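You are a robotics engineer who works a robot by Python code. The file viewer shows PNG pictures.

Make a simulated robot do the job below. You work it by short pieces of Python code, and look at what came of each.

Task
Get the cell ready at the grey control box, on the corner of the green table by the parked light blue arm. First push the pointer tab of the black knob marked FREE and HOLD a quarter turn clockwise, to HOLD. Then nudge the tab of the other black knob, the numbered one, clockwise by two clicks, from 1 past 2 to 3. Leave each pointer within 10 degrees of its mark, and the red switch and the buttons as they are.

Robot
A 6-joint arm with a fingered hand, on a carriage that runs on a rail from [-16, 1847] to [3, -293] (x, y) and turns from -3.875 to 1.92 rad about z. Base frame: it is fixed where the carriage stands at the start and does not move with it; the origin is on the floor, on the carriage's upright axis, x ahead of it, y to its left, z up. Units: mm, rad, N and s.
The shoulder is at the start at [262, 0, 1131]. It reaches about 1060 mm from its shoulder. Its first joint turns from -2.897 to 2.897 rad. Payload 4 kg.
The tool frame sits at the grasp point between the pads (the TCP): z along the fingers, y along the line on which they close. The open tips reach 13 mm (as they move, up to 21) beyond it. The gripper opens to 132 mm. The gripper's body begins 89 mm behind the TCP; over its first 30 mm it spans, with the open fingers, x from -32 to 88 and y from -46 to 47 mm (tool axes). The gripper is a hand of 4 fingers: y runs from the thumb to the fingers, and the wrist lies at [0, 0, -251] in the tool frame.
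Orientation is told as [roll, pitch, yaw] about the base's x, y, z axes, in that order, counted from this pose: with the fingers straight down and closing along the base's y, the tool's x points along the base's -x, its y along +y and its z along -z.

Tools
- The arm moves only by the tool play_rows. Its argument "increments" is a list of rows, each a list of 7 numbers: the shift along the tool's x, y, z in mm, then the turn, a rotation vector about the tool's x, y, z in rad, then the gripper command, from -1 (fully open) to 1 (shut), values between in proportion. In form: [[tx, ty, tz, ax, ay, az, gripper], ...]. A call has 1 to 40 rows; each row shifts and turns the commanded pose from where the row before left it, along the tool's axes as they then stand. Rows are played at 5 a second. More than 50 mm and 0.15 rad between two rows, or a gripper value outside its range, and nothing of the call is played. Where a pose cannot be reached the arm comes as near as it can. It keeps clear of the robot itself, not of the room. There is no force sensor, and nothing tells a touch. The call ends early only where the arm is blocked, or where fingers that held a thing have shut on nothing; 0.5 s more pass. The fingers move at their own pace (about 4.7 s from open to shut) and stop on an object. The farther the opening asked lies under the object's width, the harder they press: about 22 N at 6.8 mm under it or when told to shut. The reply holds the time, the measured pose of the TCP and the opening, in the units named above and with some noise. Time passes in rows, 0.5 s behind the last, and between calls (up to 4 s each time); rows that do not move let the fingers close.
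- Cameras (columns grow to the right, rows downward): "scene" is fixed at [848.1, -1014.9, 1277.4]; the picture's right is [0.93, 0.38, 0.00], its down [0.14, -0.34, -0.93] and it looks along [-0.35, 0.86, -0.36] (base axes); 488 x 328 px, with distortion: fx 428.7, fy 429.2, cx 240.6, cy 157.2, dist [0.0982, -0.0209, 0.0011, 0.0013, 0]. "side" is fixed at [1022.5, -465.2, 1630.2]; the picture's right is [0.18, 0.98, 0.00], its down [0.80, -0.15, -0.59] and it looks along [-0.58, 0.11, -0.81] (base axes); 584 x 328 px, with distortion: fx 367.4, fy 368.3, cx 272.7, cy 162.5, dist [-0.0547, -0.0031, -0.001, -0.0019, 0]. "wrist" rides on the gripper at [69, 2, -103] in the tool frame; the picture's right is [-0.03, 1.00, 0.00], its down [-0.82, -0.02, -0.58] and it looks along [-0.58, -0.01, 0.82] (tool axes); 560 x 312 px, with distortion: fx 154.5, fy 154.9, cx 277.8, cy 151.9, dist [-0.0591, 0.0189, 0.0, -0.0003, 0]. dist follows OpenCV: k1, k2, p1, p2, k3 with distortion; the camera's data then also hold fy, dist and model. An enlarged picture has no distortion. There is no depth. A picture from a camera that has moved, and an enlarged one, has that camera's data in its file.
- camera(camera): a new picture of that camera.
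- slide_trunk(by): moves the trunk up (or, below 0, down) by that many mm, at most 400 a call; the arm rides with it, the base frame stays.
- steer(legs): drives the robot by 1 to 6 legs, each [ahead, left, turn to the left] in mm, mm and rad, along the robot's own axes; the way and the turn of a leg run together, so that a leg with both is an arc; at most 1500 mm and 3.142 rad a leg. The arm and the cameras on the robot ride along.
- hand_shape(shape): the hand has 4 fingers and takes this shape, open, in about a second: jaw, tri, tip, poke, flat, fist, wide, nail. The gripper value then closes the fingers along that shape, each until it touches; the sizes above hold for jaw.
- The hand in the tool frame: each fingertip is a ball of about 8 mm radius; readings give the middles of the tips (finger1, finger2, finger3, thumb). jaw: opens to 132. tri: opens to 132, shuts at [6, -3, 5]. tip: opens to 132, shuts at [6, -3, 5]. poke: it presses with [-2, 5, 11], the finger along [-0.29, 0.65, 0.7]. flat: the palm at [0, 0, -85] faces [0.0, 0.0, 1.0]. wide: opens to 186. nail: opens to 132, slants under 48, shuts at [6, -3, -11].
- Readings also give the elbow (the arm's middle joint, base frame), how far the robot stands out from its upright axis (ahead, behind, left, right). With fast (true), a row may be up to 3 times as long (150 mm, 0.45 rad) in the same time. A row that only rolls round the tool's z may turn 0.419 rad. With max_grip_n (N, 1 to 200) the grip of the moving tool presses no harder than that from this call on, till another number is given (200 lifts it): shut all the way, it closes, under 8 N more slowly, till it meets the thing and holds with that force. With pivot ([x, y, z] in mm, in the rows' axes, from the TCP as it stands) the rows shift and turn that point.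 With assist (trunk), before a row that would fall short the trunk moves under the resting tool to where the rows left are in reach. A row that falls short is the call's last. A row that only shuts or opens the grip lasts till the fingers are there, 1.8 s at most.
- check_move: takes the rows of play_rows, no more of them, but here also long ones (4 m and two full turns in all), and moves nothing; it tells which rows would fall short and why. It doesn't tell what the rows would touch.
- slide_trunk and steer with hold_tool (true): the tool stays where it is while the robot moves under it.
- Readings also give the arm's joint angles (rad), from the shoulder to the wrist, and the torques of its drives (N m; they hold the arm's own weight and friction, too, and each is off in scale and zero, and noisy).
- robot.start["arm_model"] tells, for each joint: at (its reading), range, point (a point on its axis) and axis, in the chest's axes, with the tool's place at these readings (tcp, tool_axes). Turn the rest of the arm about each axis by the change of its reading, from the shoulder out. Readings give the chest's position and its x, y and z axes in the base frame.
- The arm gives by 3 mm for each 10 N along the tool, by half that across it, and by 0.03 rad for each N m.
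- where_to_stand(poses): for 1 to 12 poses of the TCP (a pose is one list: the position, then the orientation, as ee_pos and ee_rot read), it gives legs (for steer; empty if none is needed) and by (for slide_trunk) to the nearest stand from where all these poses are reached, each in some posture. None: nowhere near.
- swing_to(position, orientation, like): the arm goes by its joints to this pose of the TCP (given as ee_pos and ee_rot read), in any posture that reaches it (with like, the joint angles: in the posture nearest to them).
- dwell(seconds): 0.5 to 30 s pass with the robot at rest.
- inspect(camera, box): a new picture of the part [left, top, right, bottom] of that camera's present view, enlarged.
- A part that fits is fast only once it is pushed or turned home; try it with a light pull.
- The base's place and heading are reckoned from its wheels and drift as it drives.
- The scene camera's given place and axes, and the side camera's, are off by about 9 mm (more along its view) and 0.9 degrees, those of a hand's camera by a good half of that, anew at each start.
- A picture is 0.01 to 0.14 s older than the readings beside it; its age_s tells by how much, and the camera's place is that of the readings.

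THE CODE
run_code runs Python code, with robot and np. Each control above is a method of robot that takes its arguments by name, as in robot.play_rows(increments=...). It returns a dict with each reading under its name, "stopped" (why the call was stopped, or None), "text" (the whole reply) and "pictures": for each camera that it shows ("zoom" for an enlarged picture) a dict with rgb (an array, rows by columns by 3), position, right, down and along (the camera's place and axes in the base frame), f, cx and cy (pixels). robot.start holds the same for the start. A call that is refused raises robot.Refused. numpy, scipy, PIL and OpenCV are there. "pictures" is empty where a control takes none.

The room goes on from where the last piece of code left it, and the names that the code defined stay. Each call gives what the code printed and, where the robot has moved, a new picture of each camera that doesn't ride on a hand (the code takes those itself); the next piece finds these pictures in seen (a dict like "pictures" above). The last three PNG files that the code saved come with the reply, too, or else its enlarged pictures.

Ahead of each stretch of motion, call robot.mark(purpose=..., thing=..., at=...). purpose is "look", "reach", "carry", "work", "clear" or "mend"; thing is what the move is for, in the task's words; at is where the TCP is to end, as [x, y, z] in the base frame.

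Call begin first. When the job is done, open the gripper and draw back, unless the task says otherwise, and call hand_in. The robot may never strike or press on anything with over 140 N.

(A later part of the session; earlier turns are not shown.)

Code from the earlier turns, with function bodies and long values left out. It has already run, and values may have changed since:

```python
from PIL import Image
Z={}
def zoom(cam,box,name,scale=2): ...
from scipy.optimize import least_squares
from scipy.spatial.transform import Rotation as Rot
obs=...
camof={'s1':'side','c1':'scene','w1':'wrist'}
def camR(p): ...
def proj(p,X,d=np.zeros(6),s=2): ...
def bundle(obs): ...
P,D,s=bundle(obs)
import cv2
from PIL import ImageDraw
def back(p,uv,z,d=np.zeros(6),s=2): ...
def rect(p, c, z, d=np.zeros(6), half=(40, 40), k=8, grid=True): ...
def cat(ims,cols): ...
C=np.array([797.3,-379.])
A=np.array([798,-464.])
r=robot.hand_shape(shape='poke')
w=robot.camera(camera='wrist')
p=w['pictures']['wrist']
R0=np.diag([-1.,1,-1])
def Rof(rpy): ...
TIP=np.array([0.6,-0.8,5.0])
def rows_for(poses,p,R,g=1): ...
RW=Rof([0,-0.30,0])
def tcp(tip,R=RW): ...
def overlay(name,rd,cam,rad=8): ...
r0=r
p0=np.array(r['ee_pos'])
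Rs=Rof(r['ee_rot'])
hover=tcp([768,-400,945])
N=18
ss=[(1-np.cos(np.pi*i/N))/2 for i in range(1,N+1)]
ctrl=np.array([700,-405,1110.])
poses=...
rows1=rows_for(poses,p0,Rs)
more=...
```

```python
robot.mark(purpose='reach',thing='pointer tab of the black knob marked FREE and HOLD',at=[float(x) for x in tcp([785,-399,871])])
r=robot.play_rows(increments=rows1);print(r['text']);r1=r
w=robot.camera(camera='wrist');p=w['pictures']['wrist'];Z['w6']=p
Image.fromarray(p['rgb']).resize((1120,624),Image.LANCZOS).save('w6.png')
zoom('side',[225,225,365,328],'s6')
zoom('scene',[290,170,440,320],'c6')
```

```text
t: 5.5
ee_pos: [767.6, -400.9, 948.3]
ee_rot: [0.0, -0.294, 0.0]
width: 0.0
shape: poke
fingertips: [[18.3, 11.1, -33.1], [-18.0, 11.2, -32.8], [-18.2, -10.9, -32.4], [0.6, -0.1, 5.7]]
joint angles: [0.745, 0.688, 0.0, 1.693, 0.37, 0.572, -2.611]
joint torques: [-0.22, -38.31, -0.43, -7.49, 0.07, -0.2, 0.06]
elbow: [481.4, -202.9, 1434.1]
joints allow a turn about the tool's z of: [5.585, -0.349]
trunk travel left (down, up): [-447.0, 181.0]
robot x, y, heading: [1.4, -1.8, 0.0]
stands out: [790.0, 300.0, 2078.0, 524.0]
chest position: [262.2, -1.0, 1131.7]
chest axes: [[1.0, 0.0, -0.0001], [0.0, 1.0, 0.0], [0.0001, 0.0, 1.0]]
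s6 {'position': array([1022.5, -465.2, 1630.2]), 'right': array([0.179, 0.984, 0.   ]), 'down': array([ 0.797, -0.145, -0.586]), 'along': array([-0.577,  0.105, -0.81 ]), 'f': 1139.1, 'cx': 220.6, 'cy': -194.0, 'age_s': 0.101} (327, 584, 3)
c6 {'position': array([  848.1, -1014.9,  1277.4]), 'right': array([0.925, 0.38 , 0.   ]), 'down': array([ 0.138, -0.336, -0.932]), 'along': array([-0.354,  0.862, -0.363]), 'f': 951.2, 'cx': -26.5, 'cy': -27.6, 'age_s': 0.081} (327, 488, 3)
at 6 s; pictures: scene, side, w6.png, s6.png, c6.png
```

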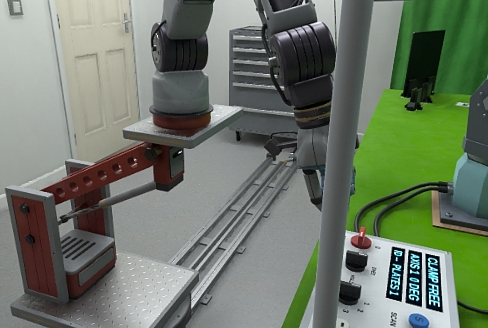

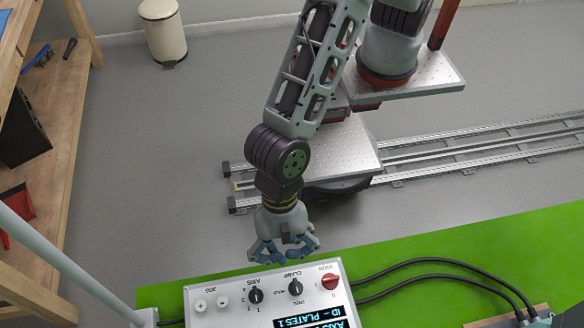

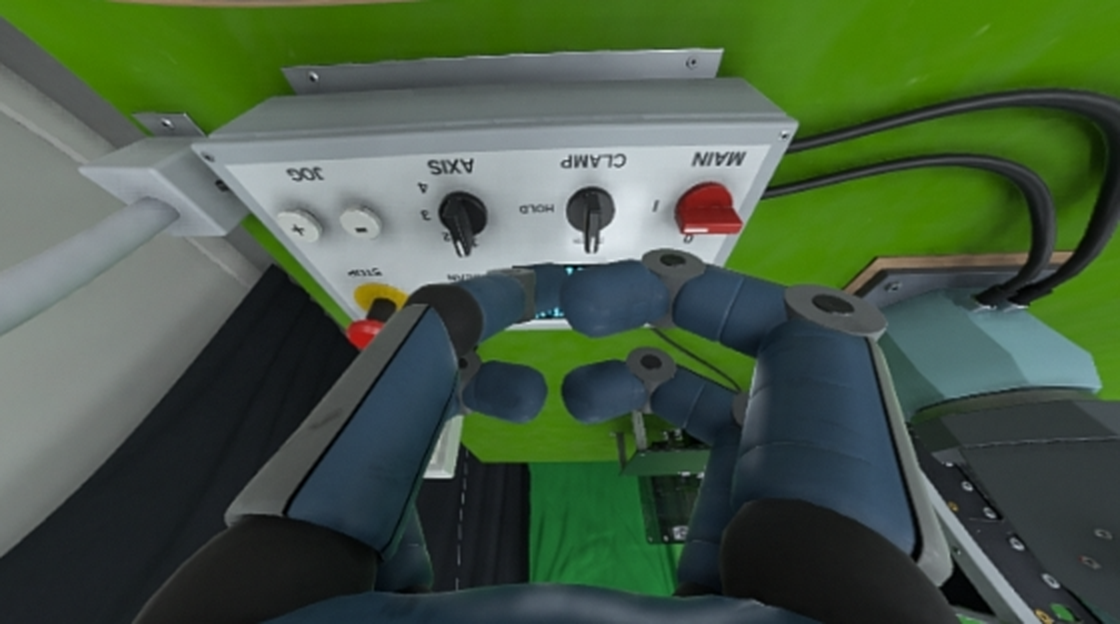

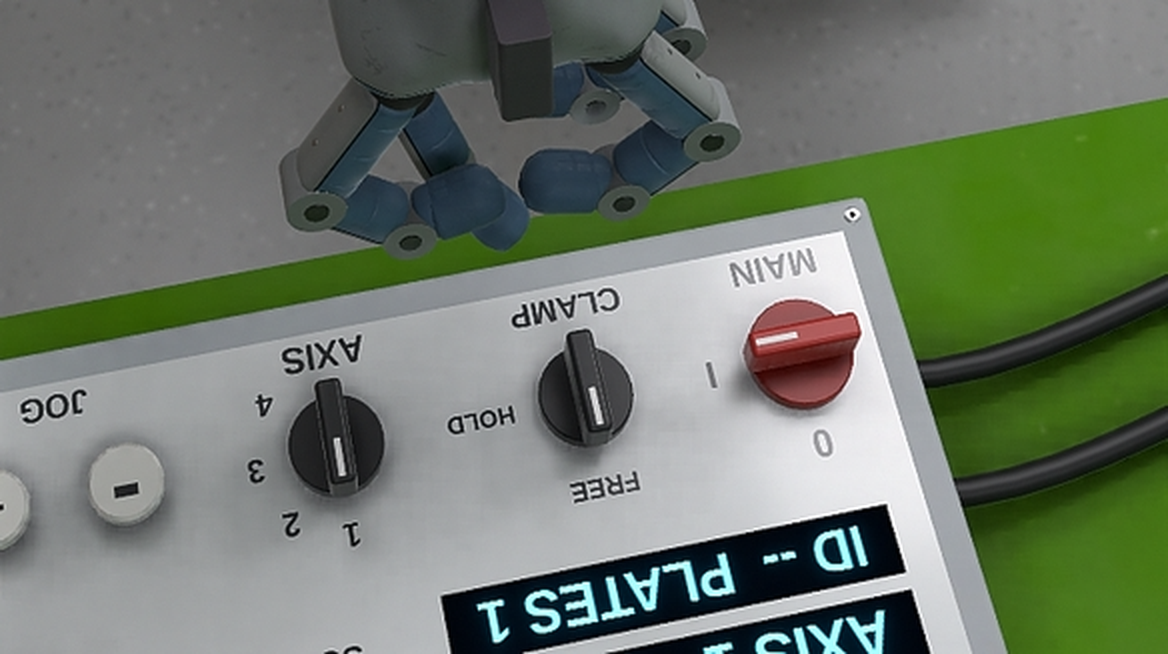

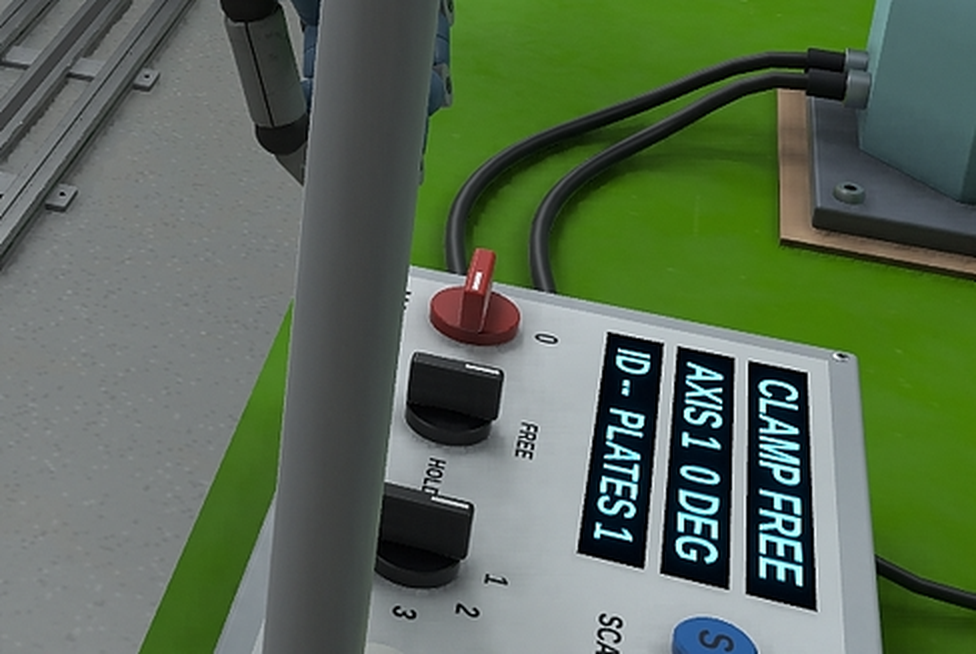

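```python
print(w['text'])
print(hover)
zoom('wrist',[200,55,405,140],'w7')
zoom('wrist',[200,110,360,215],'w8')
zoom('side',[235,228,335,284],'s7')
```

```text
taken
[ 767.096 -399.2    949.954]
w7 {'position': array([ 670.9, -398.6, 1026.4]), 'right': array([0.025, 1.   , 0.007]), 'down': array([ 0.614, -0.021,  0.789]), 'along': array([ 0.789, -0.016, -0.614]), 'f': 405.6, 'cx': 210.5, 'cy': 304.1, 'age_s': 0.105} (312, 560, 3)
w8 {'position': array([ 670.9, -398.6, 1026.4]), 'right': array([0.025, 1.   , 0.007]), 'down': array([ 0.614, -0.021,  0.789]), 'along': array([ 0.789, -0.016, -0.614]), 'f': 450.0, 'cx': 273.1, 'cy': 124.0, 'age_s': 0.105} (312, 560, 3)
s7 {'position': array([1022.5, -465.2, 1630.2]), 'right': array([0.179, 0.984, 0.   ]), 'down': array([ 0.797, -0.145, -0.586]), 'along': array([-0.577,  0.105, -0.81 ]), 'f': 2113.7, 'cx': 219.6, 'cy': -376.8, 'age_s': 0.101} (327, 584, 3)
at 6 s; pictures: w7.png, w8.png, s7.png
```

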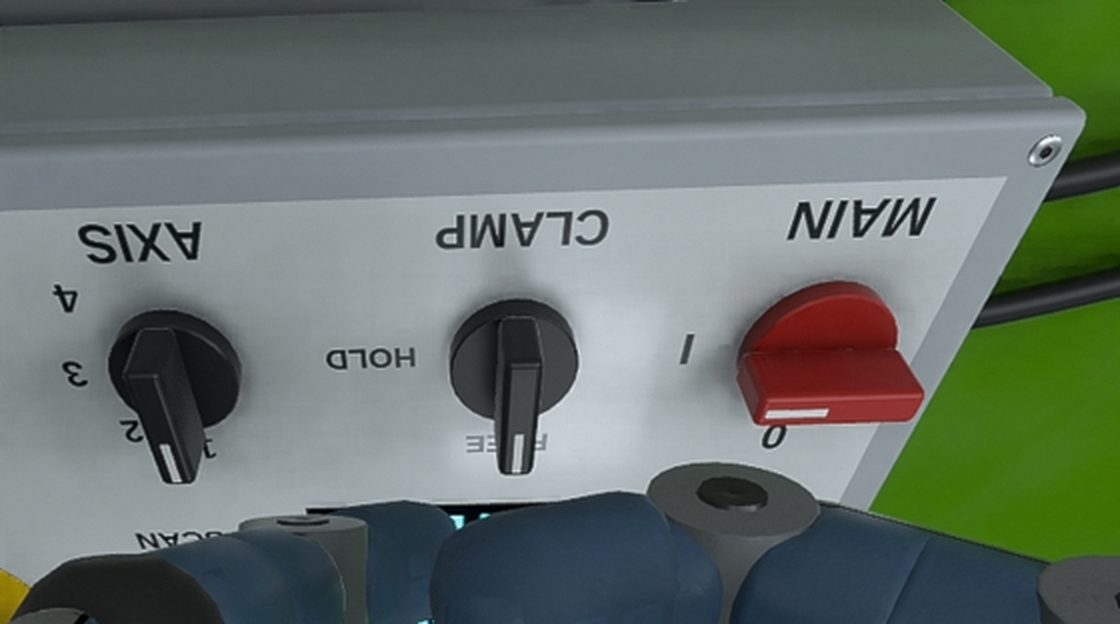

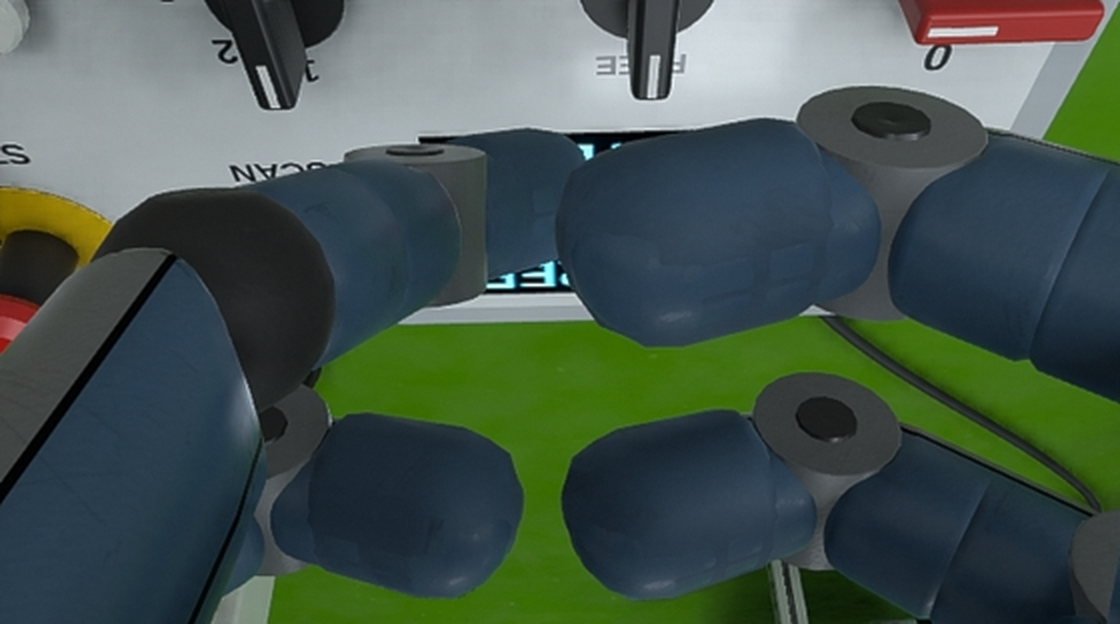

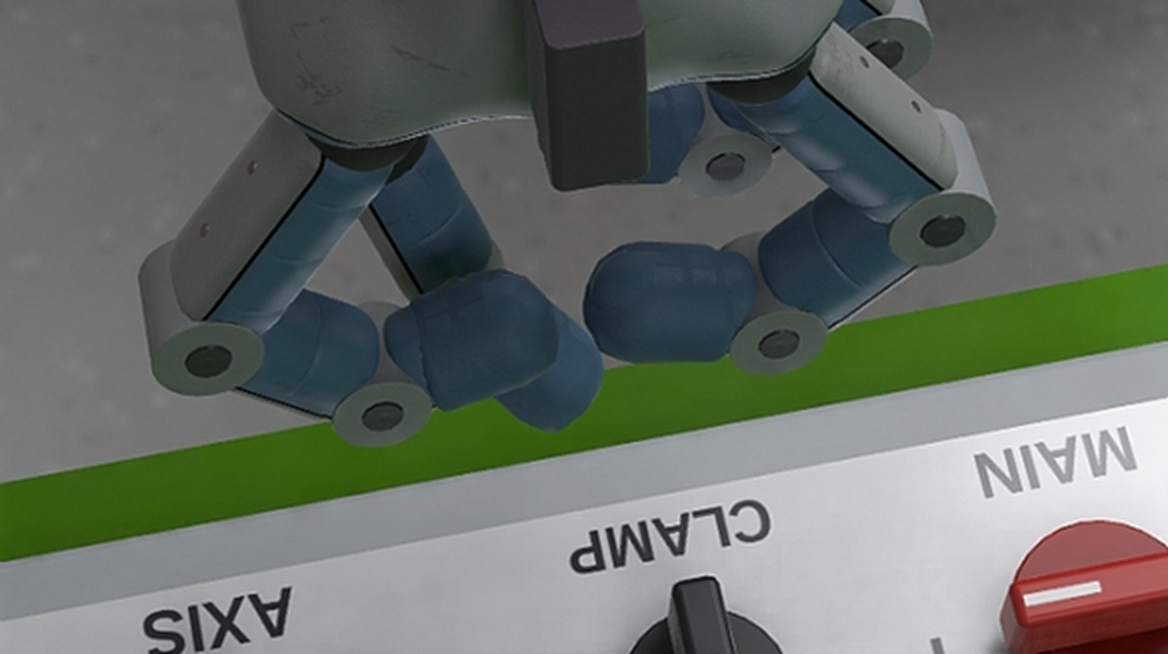

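```python
obs['w7']=dict(Ci=(518,434),Co=(516,471),Ai=(165,445),Ao=(175,481),Mi=(829,412),Mo=(766,414),scr=(1045,151),n0=(774,436),n3=(75,373),n4=(66,298),HOLD=(371,358),nI=(687,349),d3=(306,508))
camof.update(w7='wrist',w8='wrist',w5='wrist',s4='side',s7='side',c4='scene')
hobs=[('s4',0,-1,{'1D':(667,163),'2D':(675,261),'3D':(402,290),'2P':(781,157),'3P':(262,212)}),
('c4',0,-1,{'3D':(514,161),'2D':(694,147),'3P':(417,49),'2P':(757,38),'1P':(631,32)}),
('w5',0,1,{'1D':(882,106),'2D':(802,401),'3D':(280,411)}),
('s7',1,-1,{'1D':(725,166),'2D':(779,343),'3D':(382,415),'2P':(943,230),'3P':(208,361),'1P':(884,52)}),
('w8',1,1,{'1D':(891,119),'2D':(826,418)})]
RD=[r0,r1]
def bundle2():
    names=sorted({k for o in obs.values() for k in o if sum(k in oo for oo in obs.values())>1})
    cams=['side','scene','wrist']
    sig={'side':[5,5,8,.009,.009,.009],'scene':[5,5,8,.009,.009,.009],'wrist':[3,3,4,.005,.005,.005]}
    hk=['1D','2D','3D','1P','2P','3P','D','P']
    n=18+3*len(names)
    def res(x):
        D={c:x[6*i:6*i+6] for i,c in enumerate(cams)}; P=dict(zip(names,x[18:n].reshape(-1,3)))
        H=dict(zip(hk,x[n:n+16].reshape(-1,2))); h=x[n+16]
        r=[D[c]/sig[c] for c in cams]
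        for im,o in obs.items():
            ks=[k for k in o if k in P]
            r.append(((proj(Z[im],np.array([P[k] for k in ks]),D[camof[im]])-np.array([o[k] for k in ks]))/1.5).ravel())
        for im,st,sd,o in hobs:
            R=Rof(RD[st]['ee_rot']);p=np.array(RD[st]['ee_pos'])
            for k,uv in o.items():
                y,z=H[k] if st==0 else H[k[1]]
                X=np.array([(18 if k[0]=='1' else -18)+sd*h,-y if k[0]=='3' else y,z])
                r.append((proj(Z[im],p+R@X,D[camof[im]])[0]-uv)/2.5)
        return np.concatenate(r)
    x0=np.r_[np.zeros(18),np.concatenate([P.get(k,[800,-400,850]) for k in names]),np.concatenate([[33,-28] if k[-1]=='D' else [60,-52] for k in hk]),10]
    s=least_squares(res,x0,x_scale='jac')
    cov=np.linalg.inv(s.jac.T@s.jac); sd=np.sqrt(np.diag(cov))
    print('hand',s.x[n:],'sd Ci',sd[18+3*names.index('Ci'):][:3],'rms',np.sqrt(np.mean(s.fun**2)),np.abs(s.fun).max())
    return dict(zip(names,s.x[18:n].reshape(-1,3))),{c:s.x[6*i:6*i+6] for i,c in enumerate(cams)},s
P,D,s=bundle2()
for k in P: print(k,P[k].round(1))
print(D)
overlay('s7',r1,'side');overlay('w8',r1,'wrist');overlay('c4',r0,'scene');overlay('s4',r0,'side')
cat([Image.open('s7_o.png').crop((350,150,850,500)),Image.open('w8_o.png').crop((350,50,850,400)),Image.open('c4_o.png').crop((280,30,780,380)),Image.open('s4_o.png').crop((300,60,800,410))],2).save('o.png')
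zt=np.mean([P[k][2] for k in ('Ci','Co','Ai','Ao')]);zp=np.mean([P[k][2] for k in ('n1','n3','HOLD','FREE','nI')])
print(zt,zp)
C=P['Ci'][:2]-[4,0];A=P['Ai'][:2]-[4,0]
cat([rect(Z[im],c,z,D[camof[im]],k=8,half=(20,20)) for c in (C,A) for im in ('s1','w7') for z in (zt-.3,zp+6)],4).save('r.png')
```

```text
hand [ 30.468 -28.906  28.68  -28.101  30.109 -28.404  56.399 -51.274  55.139
 -50.285  56.038 -50.528  31.906 -28.69   58.472 -49.834   8.178] sd Ci [1.109 0.409 2.823] rms 0.6488860552601711 2.409325514516206
Ai [ 804.  -462.4  873.9]
Ao [ 816.  -462.6  874.2]
Ci [ 803.4 -377.3  873.5]
Co [ 815.3 -377.5  873.7]
FREE [ 828.2 -376.8  846.6]
HOLD [ 799.3 -413.3  847.5]
Mi [ 798.7 -305.9  873.6]
Mo [ 799.  -320.2  873.9]
d1 [ 850.8 -286.5  846.8]
d2 [ 872.5 -286.7  847. ]
d3 [ 851.9 -436.8  847.3]
d4 [ 873.8 -436.5  847. ]
n0 [ 827.8 -301.7  846.9]
n1 [ 827.8 -462.   847.1]
n2 [ 821.  -481.3  847.9]
n3 [ 802.  -490.3  847.6]
n4 [ 781.  -484.7  847.5]
nI [ 798.9 -333.   847.2]
scr [ 753.1 -269.4  847.5]
{'side': array([-2.567,  1.768, -2.4  , -0.002, -0.002, -0.004]), 'scene': array([ 2.262,  0.768, -1.904, -0.003, -0.004,  0.007]), 'wrist': array([-0.047,  4.337,  5.151, -0.012, -0.002,  0.002])}
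873.8329061538243 847.1954458789787
at 6 s; pictures: s4_o.png, o.png, r.png
```

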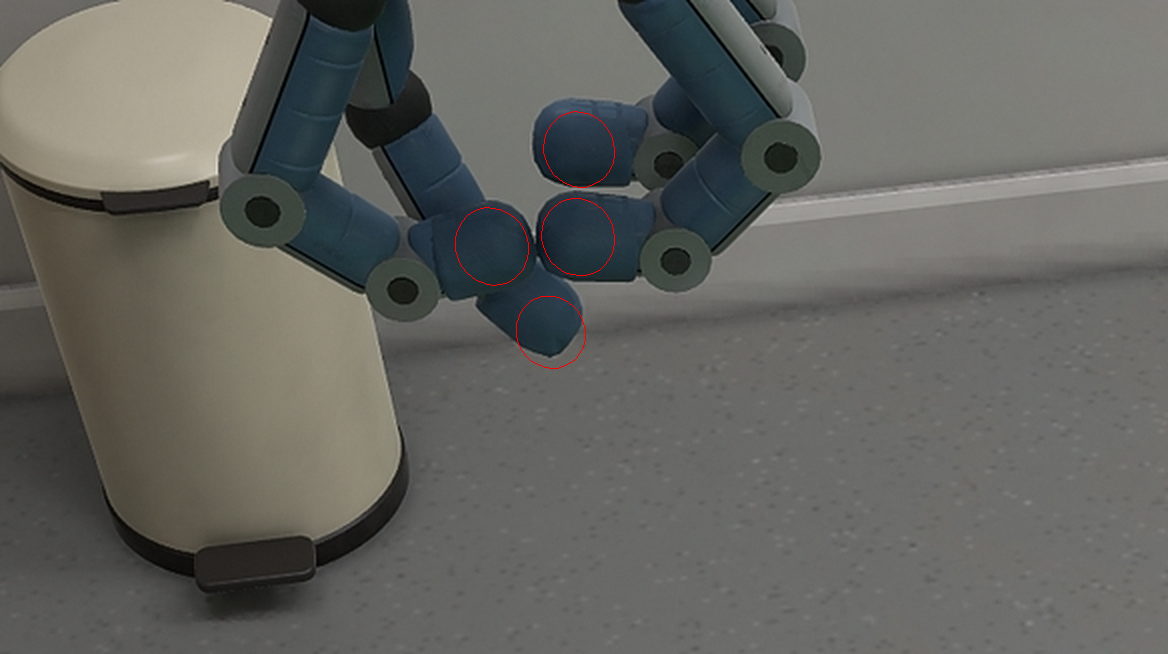

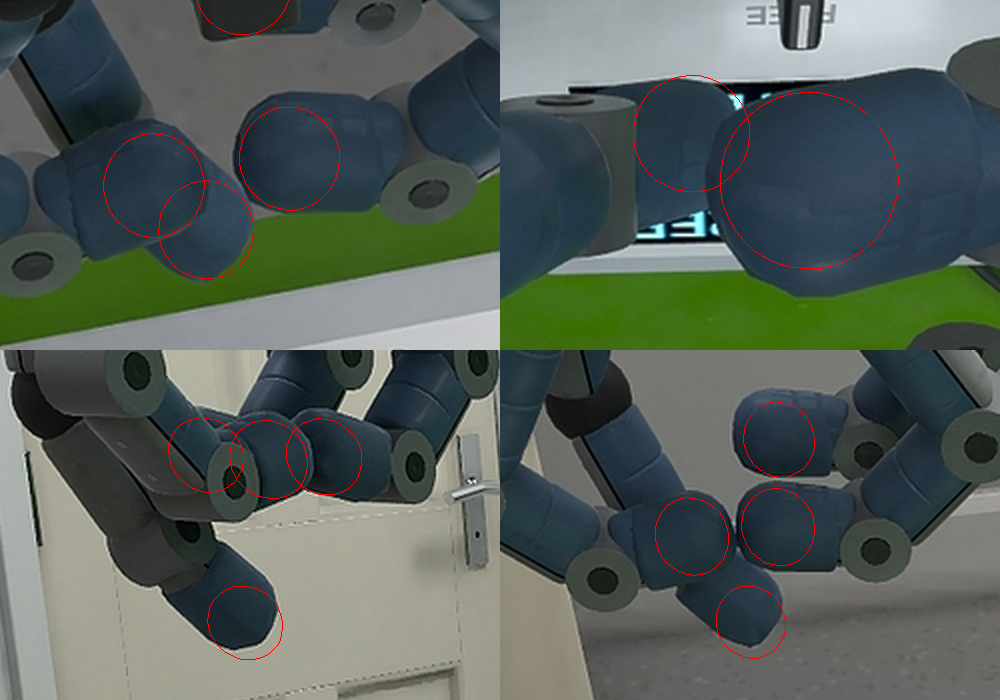

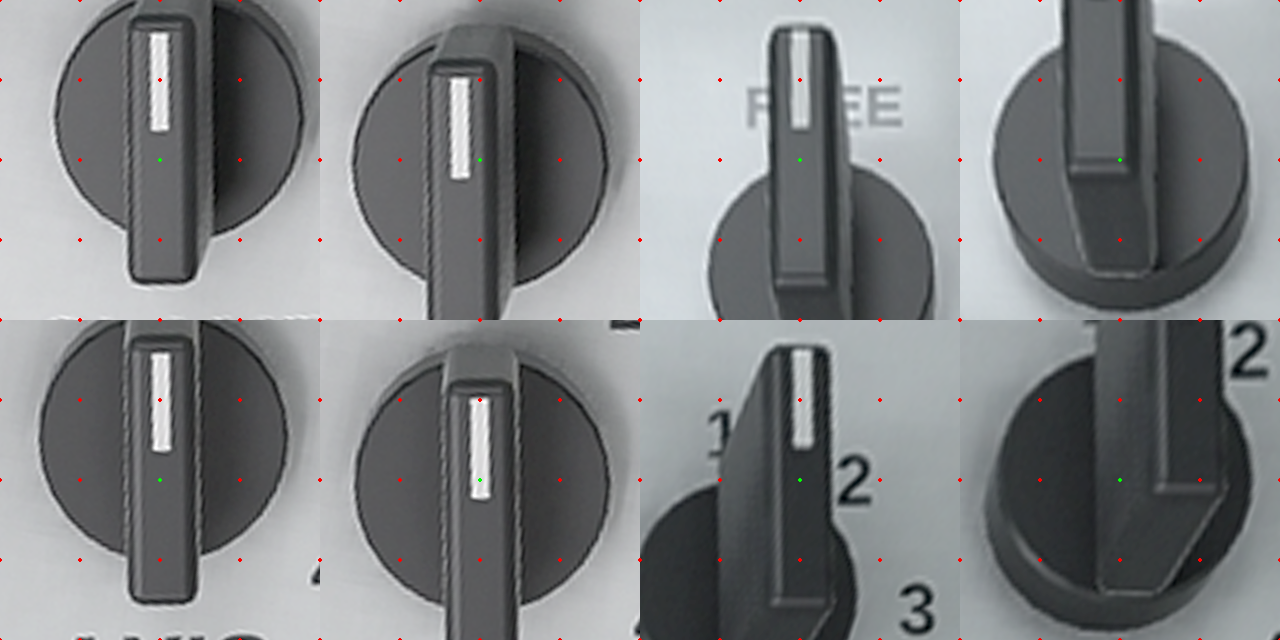

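```python
C=np.array([799.2,-377.4]);A=np.array([799.7,-462.6])
TIP=np.array([0.4,-0.1,5.4])
def tipof(r): return np.array(r['ee_pos'])+Rof(r['ee_rot'])@np.array(r['fingertips'][3])
def go(tips,R=RW):
    global r
    rows=rows_for([(tcp(t,R),R) for t in tips],np.array(r['ee_pos']),Rof(r['ee_rot']))
    r=robot.play_rows(increments=rows)
    for k in ('stopped','t','ee_pos','ee_rot','fingertips','joint torques'): print(k,r[k])
    print('tip',tipof(r),'aim',tips[-1])
def ease(n): return [(1-np.cos(np.pi*i/n))/2 for i in range(1,n+1)]
t0=tipof(r);t1=np.array([C[0]-11.5,C[1]-18,867.8]);tc=t1+[0,-2,30]
go([(1-s)**2*t0+2*s*(1-s)*tc+s*s*t1 for s in ease(8)]);r2=r
zoom('side',[245,250,343,305],'s8');overlay('s8',r,'side')
zoom('scene',[325,215,425,300],'c8');overlay('c8',r,'scene')
zoom('wrist',[200,110,360,215],'w9');overlay('w9',r,'wrist')
for n in ('s8','c8','w9'): Image.open(n+'_o.png').save(n+'_v.png')
```

```text
stopped None
t 7.5
ee_pos [786.4, -393.9, 873.3]
ee_rot [0.003, -0.302, 0.0]
fingertips [[18.3, 11.1, -33.1], [-18.0, 11.2, -32.8], [-18.2, -10.9, -32.4], [0.6, -0.1, 5.7]]
joint torques [-0.46, -40.17, -0.54, -6.38, -0.07, -0.2, 0.08]
tip [ 787.523 -393.983  867.679] aim [ 787.7 -395.4  867.8]
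s8 {'position': array([1022.5, -465.2, 1630.2]), 'right': array([0.179, 0.984, 0.   ]), 'down': array([ 0.797, -0.145, -0.586]), 'along': array([-0.577,  0.105, -0.81 ]), 'f': 2134.5, 'cx': 165.8, 'cy': -509.3, 'age_s': 0.085} (327, 584, 3)
c8 {'position': array([  848.1, -1014.9,  1277.4]), 'right': array([0.925, 0.38 , 0.   ]), 'down': array([ 0.138, -0.336, -0.932]), 'along': array([-0.354,  0.862, -0.363]), 'f': 1671.6, 'cx': -270.4, 'cy': -220.3, 'age_s': 0.098} (327, 488, 3)
w9 {'position': array([ 690.7, -392.4,  951.5]), 'right': array([0.026, 1.   , 0.007]), 'down': array([ 0.607, -0.022,  0.794]), 'along': array([ 0.794, -0.016, -0.607]), 'f': 450.0, 'cx': 273.1, 'cy': 124.0, 'age_s': 0.089} (312, 560, 3)
at 7 s; pictures: scene, side, s8_v.png, c8_v.png, w9_v.png
```

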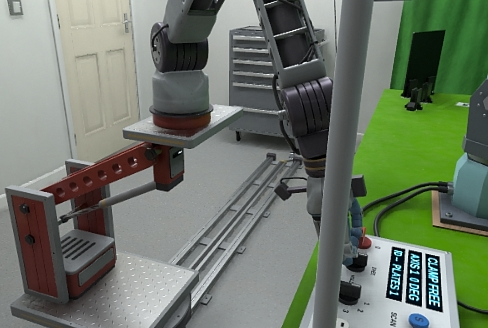

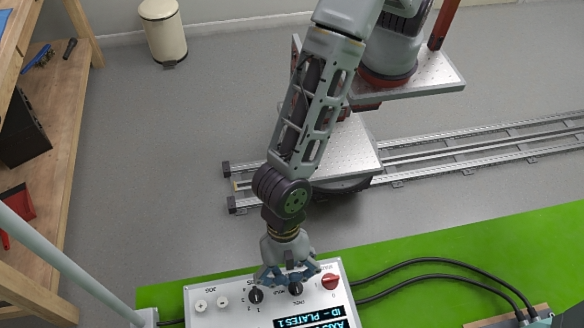

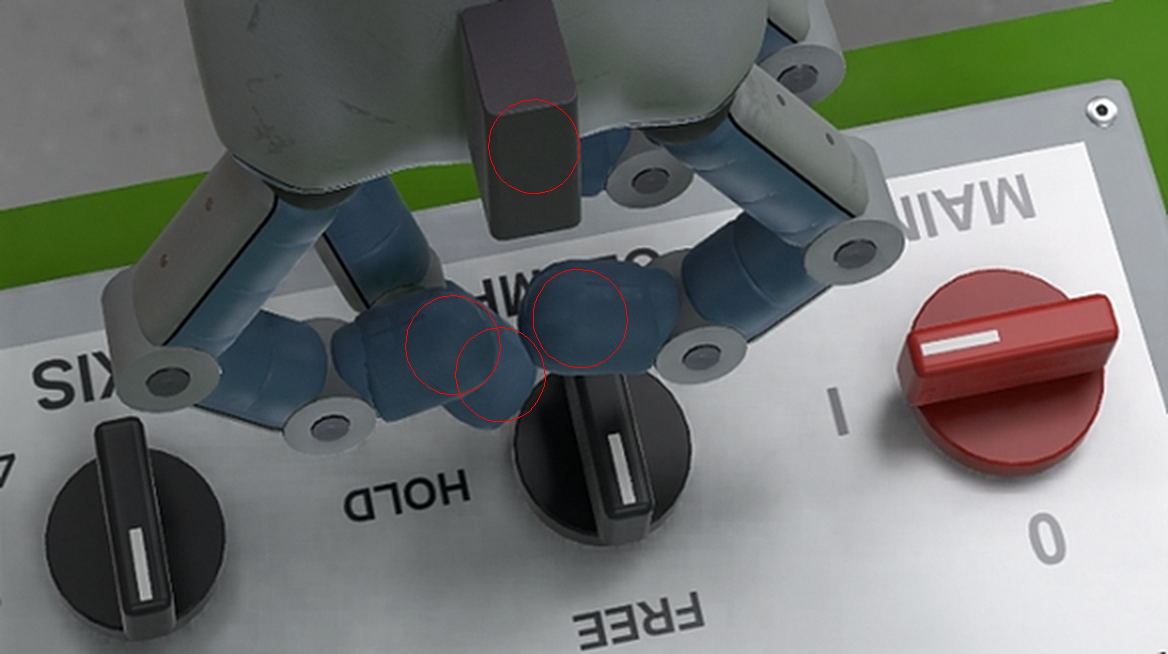

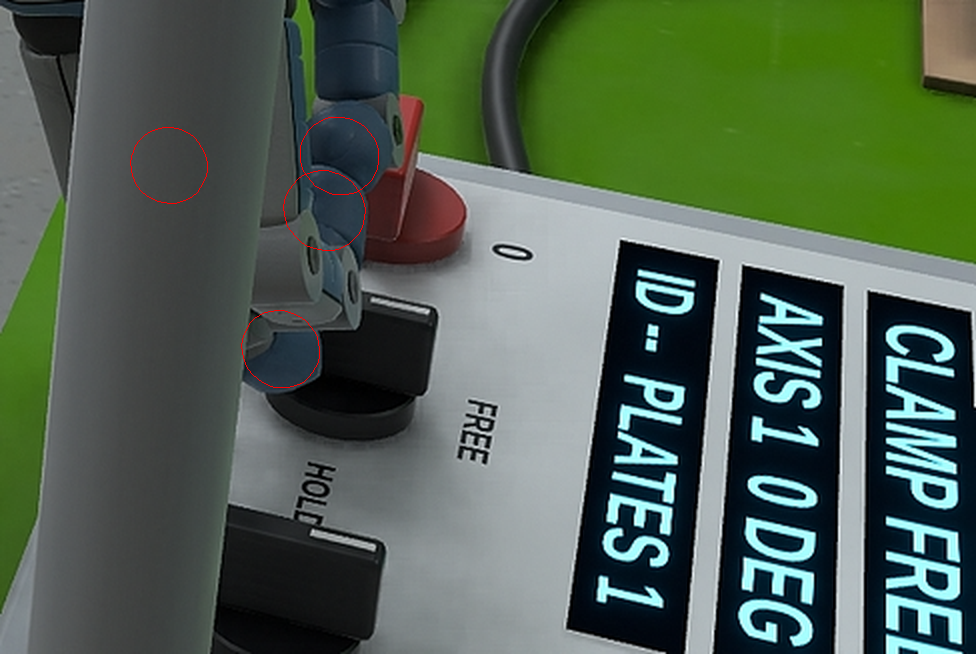

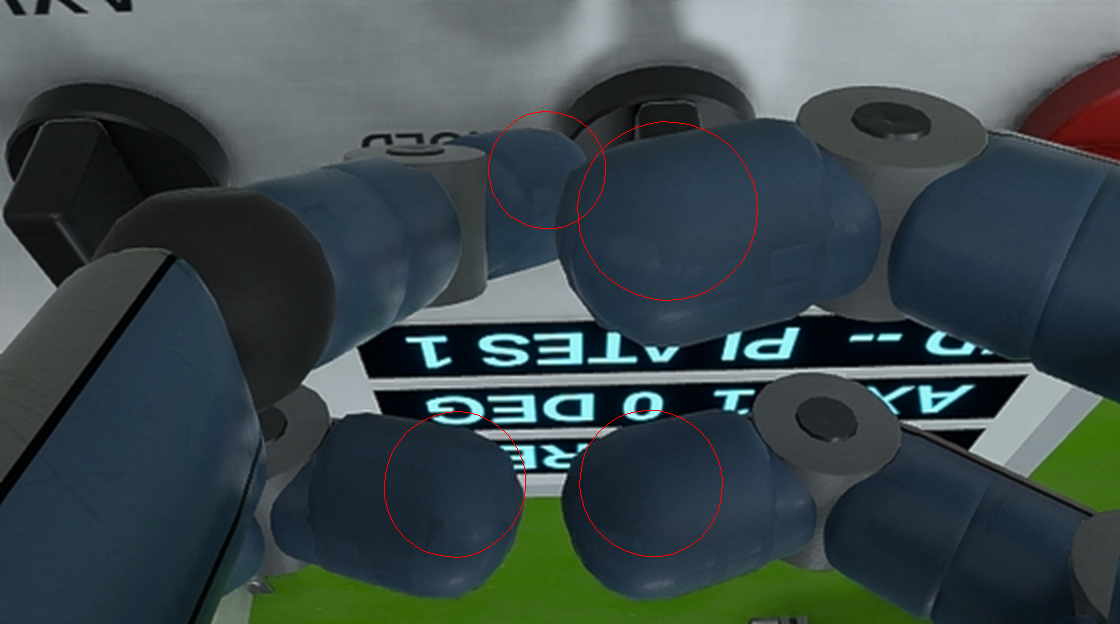

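```python
def arc(K,th,a=12.0,b=12.5,z=867.8):
    t=np.radians(-th+0.5);c,s=np.cos(t),np.sin(t)
    return np.array([K[0]-a*c+b*s,K[1]-a*s-b*c,z])
t0=tipof(r)
tips=[(t0+arc(C,0))/2]+[arc(C,th) for th in list(np.linspace(0,80,11))+[85,88]]
robot.mark(purpose='work',thing='pointer tab of the black knob marked FREE and HOLD',at=[float(x) for x in tcp(tips[-1])])
go(tips);r3=r
zoom('side',[245,260,343,315],'s9')
zoom('scene',[325,215,445,310],'c9')
zoom('wrist',[180,100,380,215],'w10')
```

```text
stopped None
t 10.6
ee_pos [784.8, -365.9, 871.9]
ee_rot [0.003, -0.302, 0.0]
fingertips [[18.3, 11.1, -33.1], [-18.0, 11.2, -32.8], [-18.2, -10.9, -32.4], [-0.5, 0.7, 4.9]]
joint torques [-0.84, -39.03, -0.41, -6.37, 0.07, -0.32, 0.02]
tip [ 786.734 -365.185  867.372] aim [ 786.188 -365.957  867.8  ]
s9 {'position': array([1022.5, -465.2, 1630.2]), 'right': array([0.179, 0.984, 0.   ]), 'down': array([ 0.797, -0.145, -0.586]), 'along': array([-0.577,  0.105, -0.81 ]), 'f': 2127.5, 'cx': 166.0, 'cy': -565.9, 'age_s': 0.08} (327, 584, 3)
c9 {'position': array([  848.1, -1014.9,  1277.4]), 'right': array([0.925, 0.38 , 0.   ]), 'down': array([ 0.138, -0.336, -0.932]), 'along': array([-0.354,  0.862, -0.363]), 'f': 1497.4, 'cx': -249.5, 'cy': -196.8, 'age_s': 0.093} (327, 488, 3)
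w10 {'position': array([ 688.7, -365.3,  952.2]), 'right': array([0.025, 1.   , 0.009]), 'down': array([ 0.606, -0.023,  0.795]), 'along': array([ 0.795, -0.015, -0.607]), 'f': 407.5, 'cx': 273.5, 'cy': 140.5, 'age_s': 0.085} (312, 560, 3)
at 11 s; pictures: scene, side, s9.png, c9.png, w10.png
```

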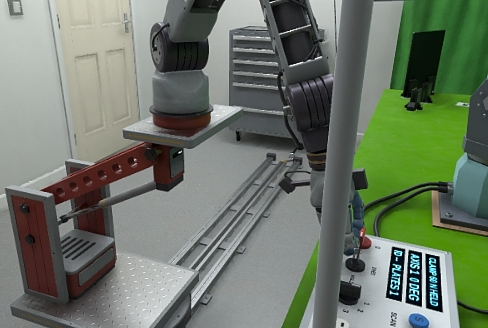

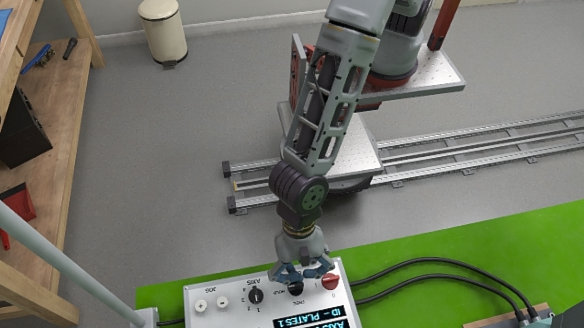

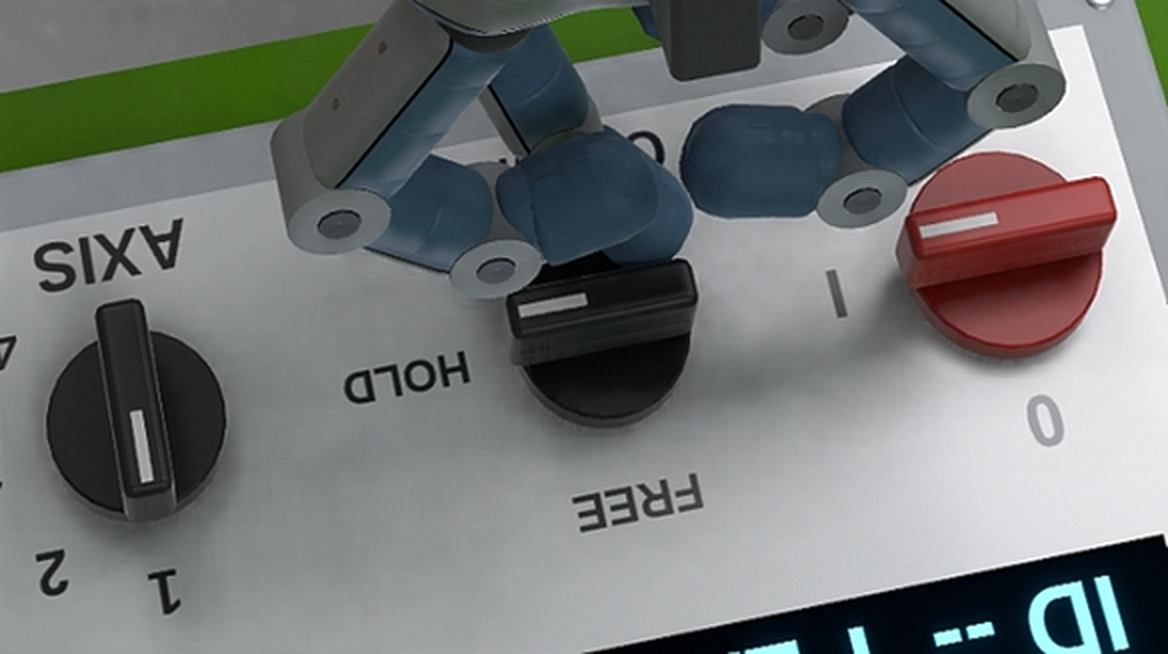

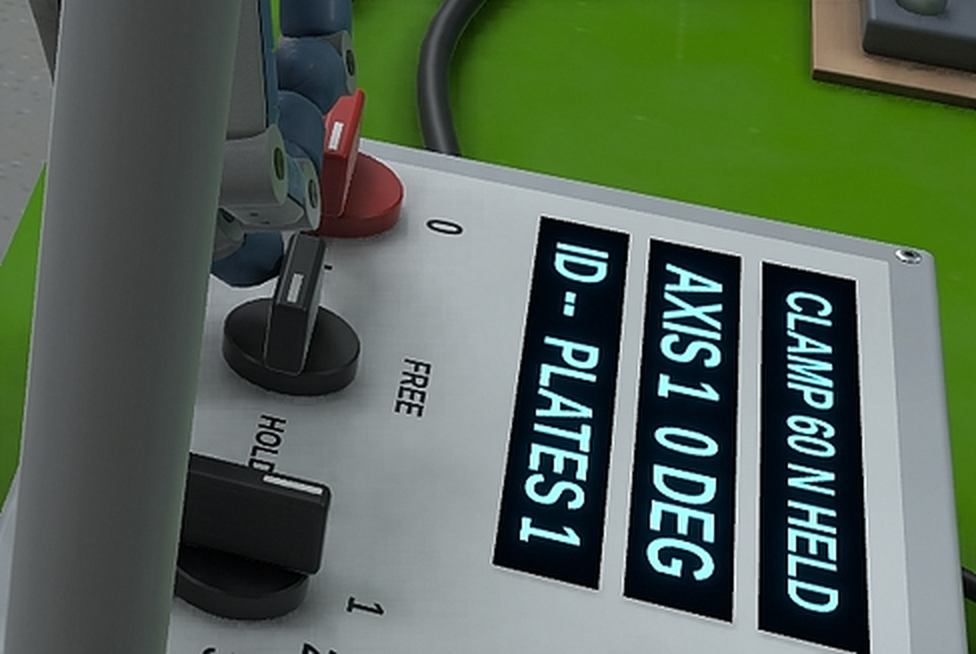

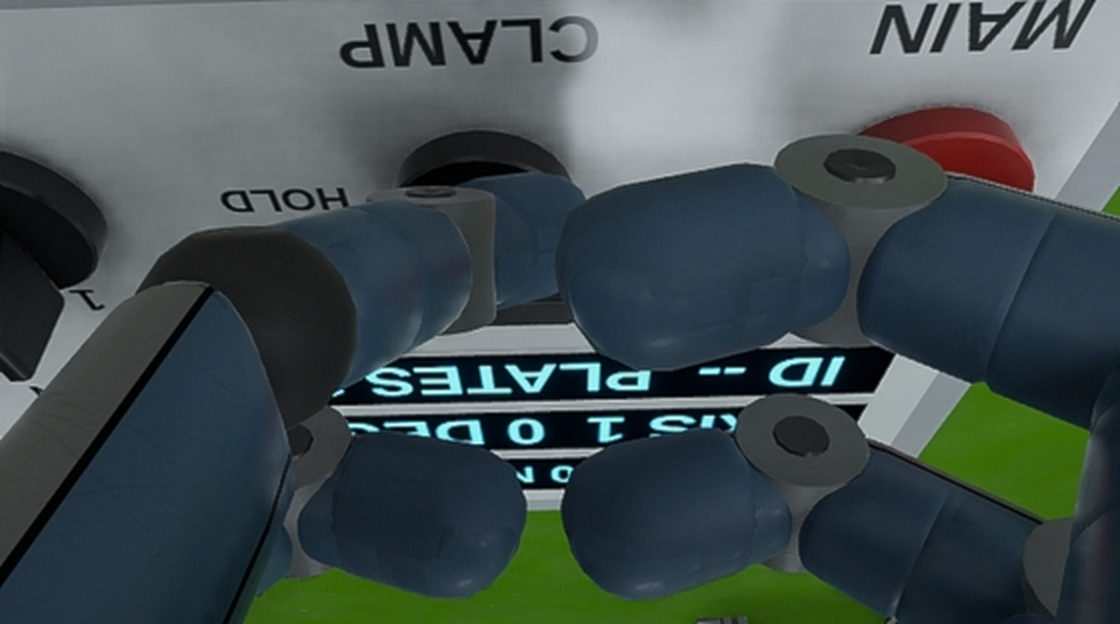

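```python
def pointer(name,K,cam='side',z=873.8):
    im=np.array(rect(Z[name],K,z,D[cam],half=(20,20),k=10,grid=False)).astype(float).mean(2)
    n,lab,st,cen=cv2.connectedComponentsWithStats((im>150).astype(np.uint8))
    out=[]
    for i in range(1,n):
        if 1200<st[i,4]<4500 and np.hypot(*(cen[i]-200))<130:
            v,u=np.nonzero(lab==i);q=np.c_[u,v]-cen[i];d=np.linalg.svd(q,full_matrices=False)[2][0]
            if d@(cen[i]-200)<0:d=-d
            out.append((round(np.degrees(np.arctan2(d[0],-d[1])),1),round(np.degrees(np.arctan2(cen[i][0]-200,200-cen[i][1])),1)))
    return out
print('before',pointer('s1',C),pointer('s1',A),'now',pointer('s9',C),pointer('s9',A))
for k,K in (('FREE',C),('HOLD',C),('n1',A),('n2',A),('n3',A),('n4',A)):
    d=P[k][:2]-K;print(k,round(np.degrees(np.arctan2(-d[1],d[0])),1))
t0=tipof(r);t1=np.array([A[0]-11.7,A[1]-18.5,867.8])
c1_,c2_=t0+[-28,0,22],t1+[-25,-18,35]
bez=lambda s:(1-s)**3*t0+3*s*(1-s)**2*c1_+3*s*s*(1-s)*c2_+s**3*t1
lo,hi=np.array([A[0]-15.5,A[1]-4.7,847]),np.array([A[0]+18,A[1]+4.7,875])
cl=min(np.linalg.norm(bez(s)-np.clip(bez(s),lo,hi)) for s in np.linspace(0,1,200))
print('clearance of tip centre',cl)
assert cl>13 and abs(pointer('s9',C)[0][0]-90)<6
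robot.mark(purpose='reach',thing='tab of the numbered black knob',at=[float(x) for x in tcp(t1)])
go([bez(s) for s in np.linspace(0,1,12)[1:-1]]+[bez(0.97),t1]);r4=r
zoom('side',[215,260,313,315],'s10');overlay('s10',r,'side')
zoom('scene',[325,225,445,320],'c10')
zoom('wrist',[180,100,380,215],'w11')
print(pointer('s10',C),pointer('s10',A))
```

```text
before [(np.float64(-0.5), np.float64(-1.1))] [(np.float64(-0.4), np.float64(-0.7))] now [(np.float64(89.9), np.float64(88.8))] [(np.float64(-0.3), np.float64(-0.7))]
FREE -1.2
HOLD 89.8
n1 -1.3
n2 41.2
n3 85.3
n4 130.2
clearance of tip centre 13.800000000000011
stopped None
t 13.4
ee_pos [786.1, -481.1, 873.7]
ee_rot [-0.009, -0.306, 0.002]
fingertips [[18.3, 11.1, -33.1], [-18.0, 11.2, -32.8], [-18.2, -10.9, -32.4], [-0.6, 0.0, 5.6]]
joint torques [-0.51, -44.11, -0.27, -7.42, 0.06, -0.27, 0.04]
tip [ 788.359 -481.146  868.541] aim [ 788.  -481.1  867.8]
s10 {'position': array([1022.5, -465.2, 1630.2]), 'right': array([0.179, 0.984, 0.   ]), 'down': array([ 0.797, -0.145, -0.586]), 'along': array([-0.577,  0.105, -0.81 ]), 'f': 2137.9, 'cx': 342.1, 'cy': -568.7, 'age_s': 0.107} (327, 584, 3)
c10 {'position': array([  848.1, -1014.9,  1277.4]), 'right': array([0.925, 0.38 , 0.   ]), 'down': array([ 0.138, -0.336, -0.932]), 'along': array([-0.354,  0.862, -0.363]), 'f': 1498.8, 'cx': -249.6, 'cy': -230.9, 'age_s': 0.087} (327, 488, 3)
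w11 {'position': array([ 689.5, -479.9,  952.8]), 'right': array([0.023, 1.   , 0.001]), 'down': array([ 0.605, -0.015,  0.796]), 'along': array([ 0.796, -0.018, -0.606]), 'f': 407.5, 'cx': 273.5, 'cy': 140.5, 'age_s': 0.112} (312, 560, 3)
[(np.float64(89.6), np.float64(88.7))] [(np.float64(-0.0), np.float64(-0.8))]
at 13 s; pictures: scene, side, s10_o.png, c10.png, w11.png
```

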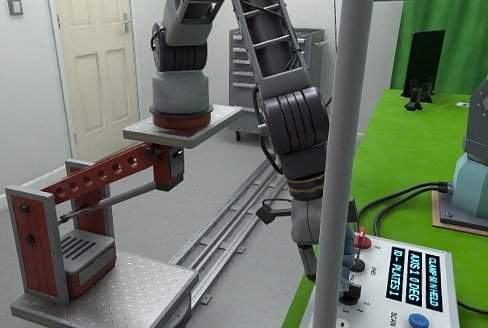

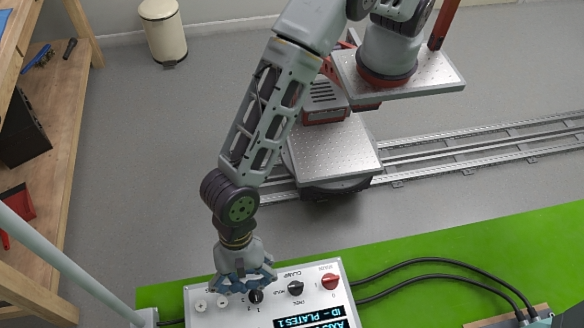

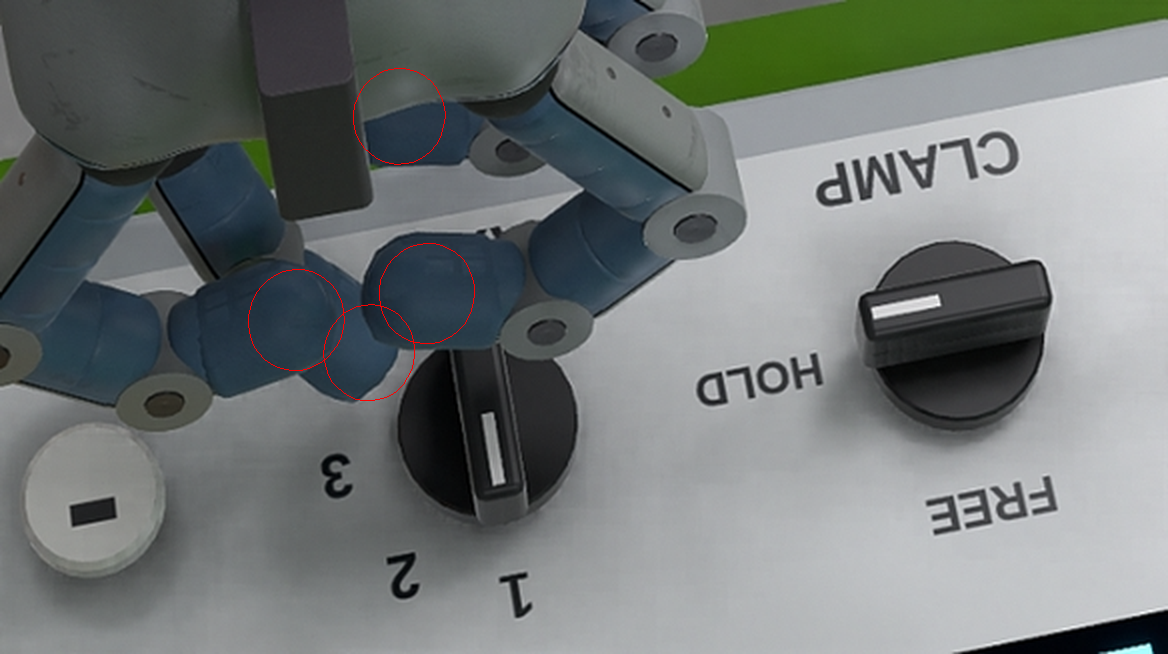

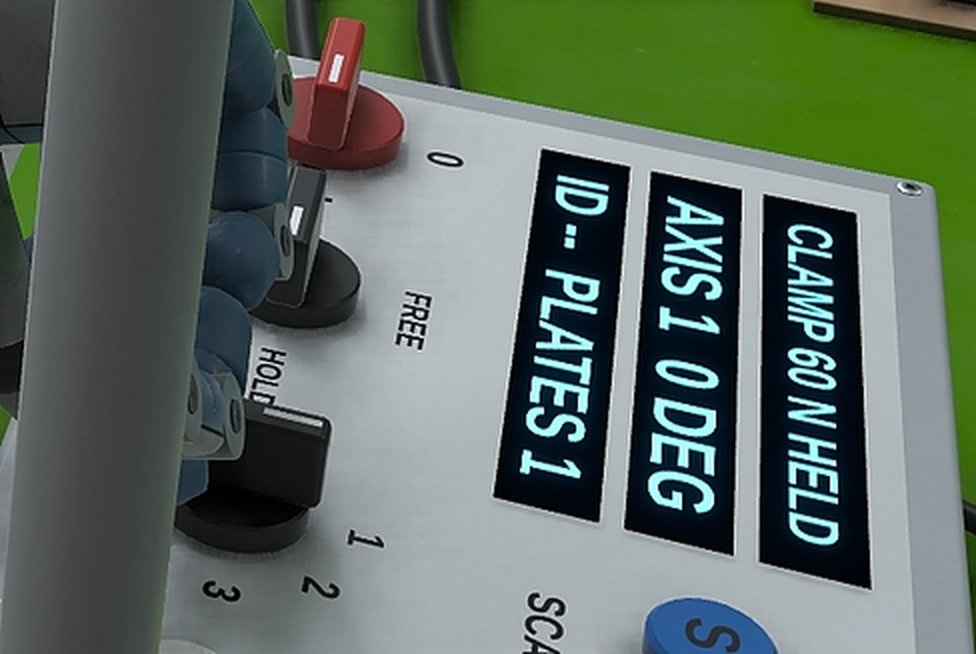

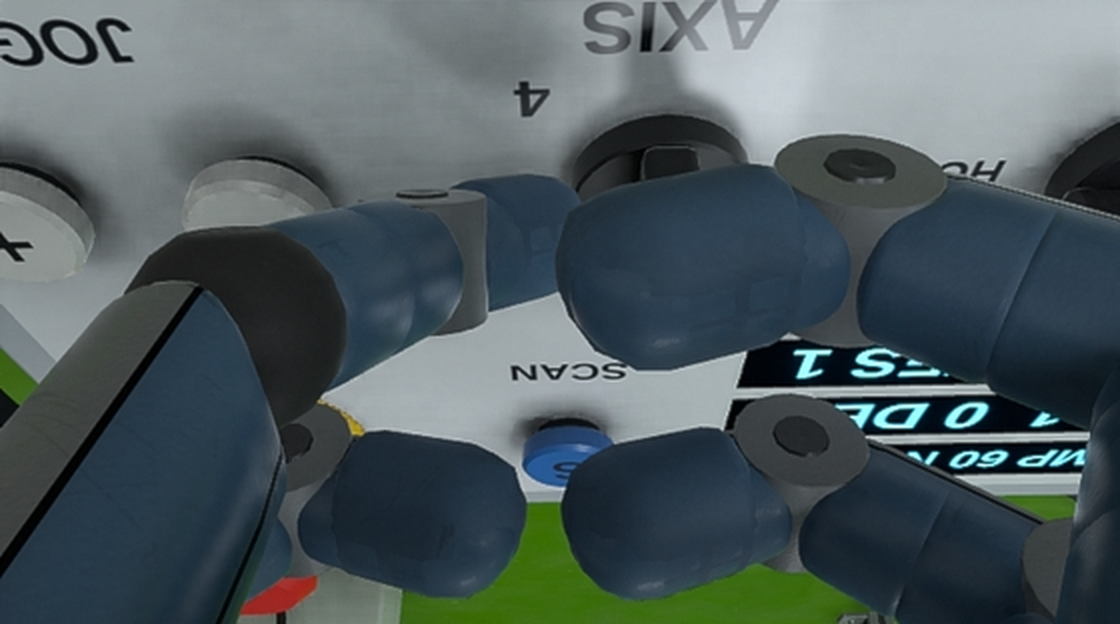

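```python
t0=tipof(r);A2=A+[0,0.8]
tips=[(t0+arc(A2,0))/2]+[arc(A2,th) for th in list(np.linspace(0,75,11))+[80,83]]
robot.mark(purpose='work',thing='tab of the numbered black knob',at=[float(x) for x in tcp(tips[-1])])
go(tips);r5=r
zoom('side',[215,265,313,320],'s11')
zoom('scene',[325,225,445,320],'c11')
zoom('wrist',[180,100,380,215],'w12')
print(pointer('s11',C),pointer('s11',A))
```

```text
stopped None
t 16.6
ee_pos [784.0, -451.0, 873.7]
ee_rot [0.003, -0.297, -0.001]
fingertips [[18.3, 11.1, -33.1], [-18.0, 11.2, -32.8], [-18.2, -10.9, -32.4], [0.0, 2.7, 4.7]]
joint torques [-0.44, -41.67, -0.31, -7.35, 0.06, -0.09, 0.07]
tip [ 785.376 -448.287  869.214] aim [ 785.741 -451.534  867.8  ]
s11 {'position': array([1022.5, -465.2, 1630.2]), 'right': array([0.179, 0.984, 0.   ]), 'down': array([ 0.797, -0.145, -0.586]), 'along': array([-0.577,  0.105, -0.81 ]), 'f': 2134.5, 'cx': 342.4, 'cy': -597.3, 'age_s': 0.086} (327, 584, 3)
c11 {'position': array([  848.1, -1014.9,  1277.4]), 'right': array([0.925, 0.38 , 0.   ]), 'down': array([ 0.138, -0.336, -0.932]), 'along': array([-0.354,  0.862, -0.363]), 'f': 1498.8, 'cx': -249.6, 'cy': -230.9, 'age_s': 0.099} (327, 488, 3)
w12 {'position': array([ 687.1, -449.2,  952.6]), 'right': array([0.023, 1.   , 0.011]), 'down': array([ 0.612, -0.023,  0.791]), 'along': array([ 0.79 , -0.011, -0.612]), 'f': 407.5, 'cx': 273.5, 'cy': 140.5, 'age_s': 0.091} (312, 560, 3)
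[(np.float64(89.8), np.float64(89.1))] [(np.float64(85.6), np.float64(84.5))]
at 17 s; pictures: scene, side, s11.png, c11.png, w12.png
```

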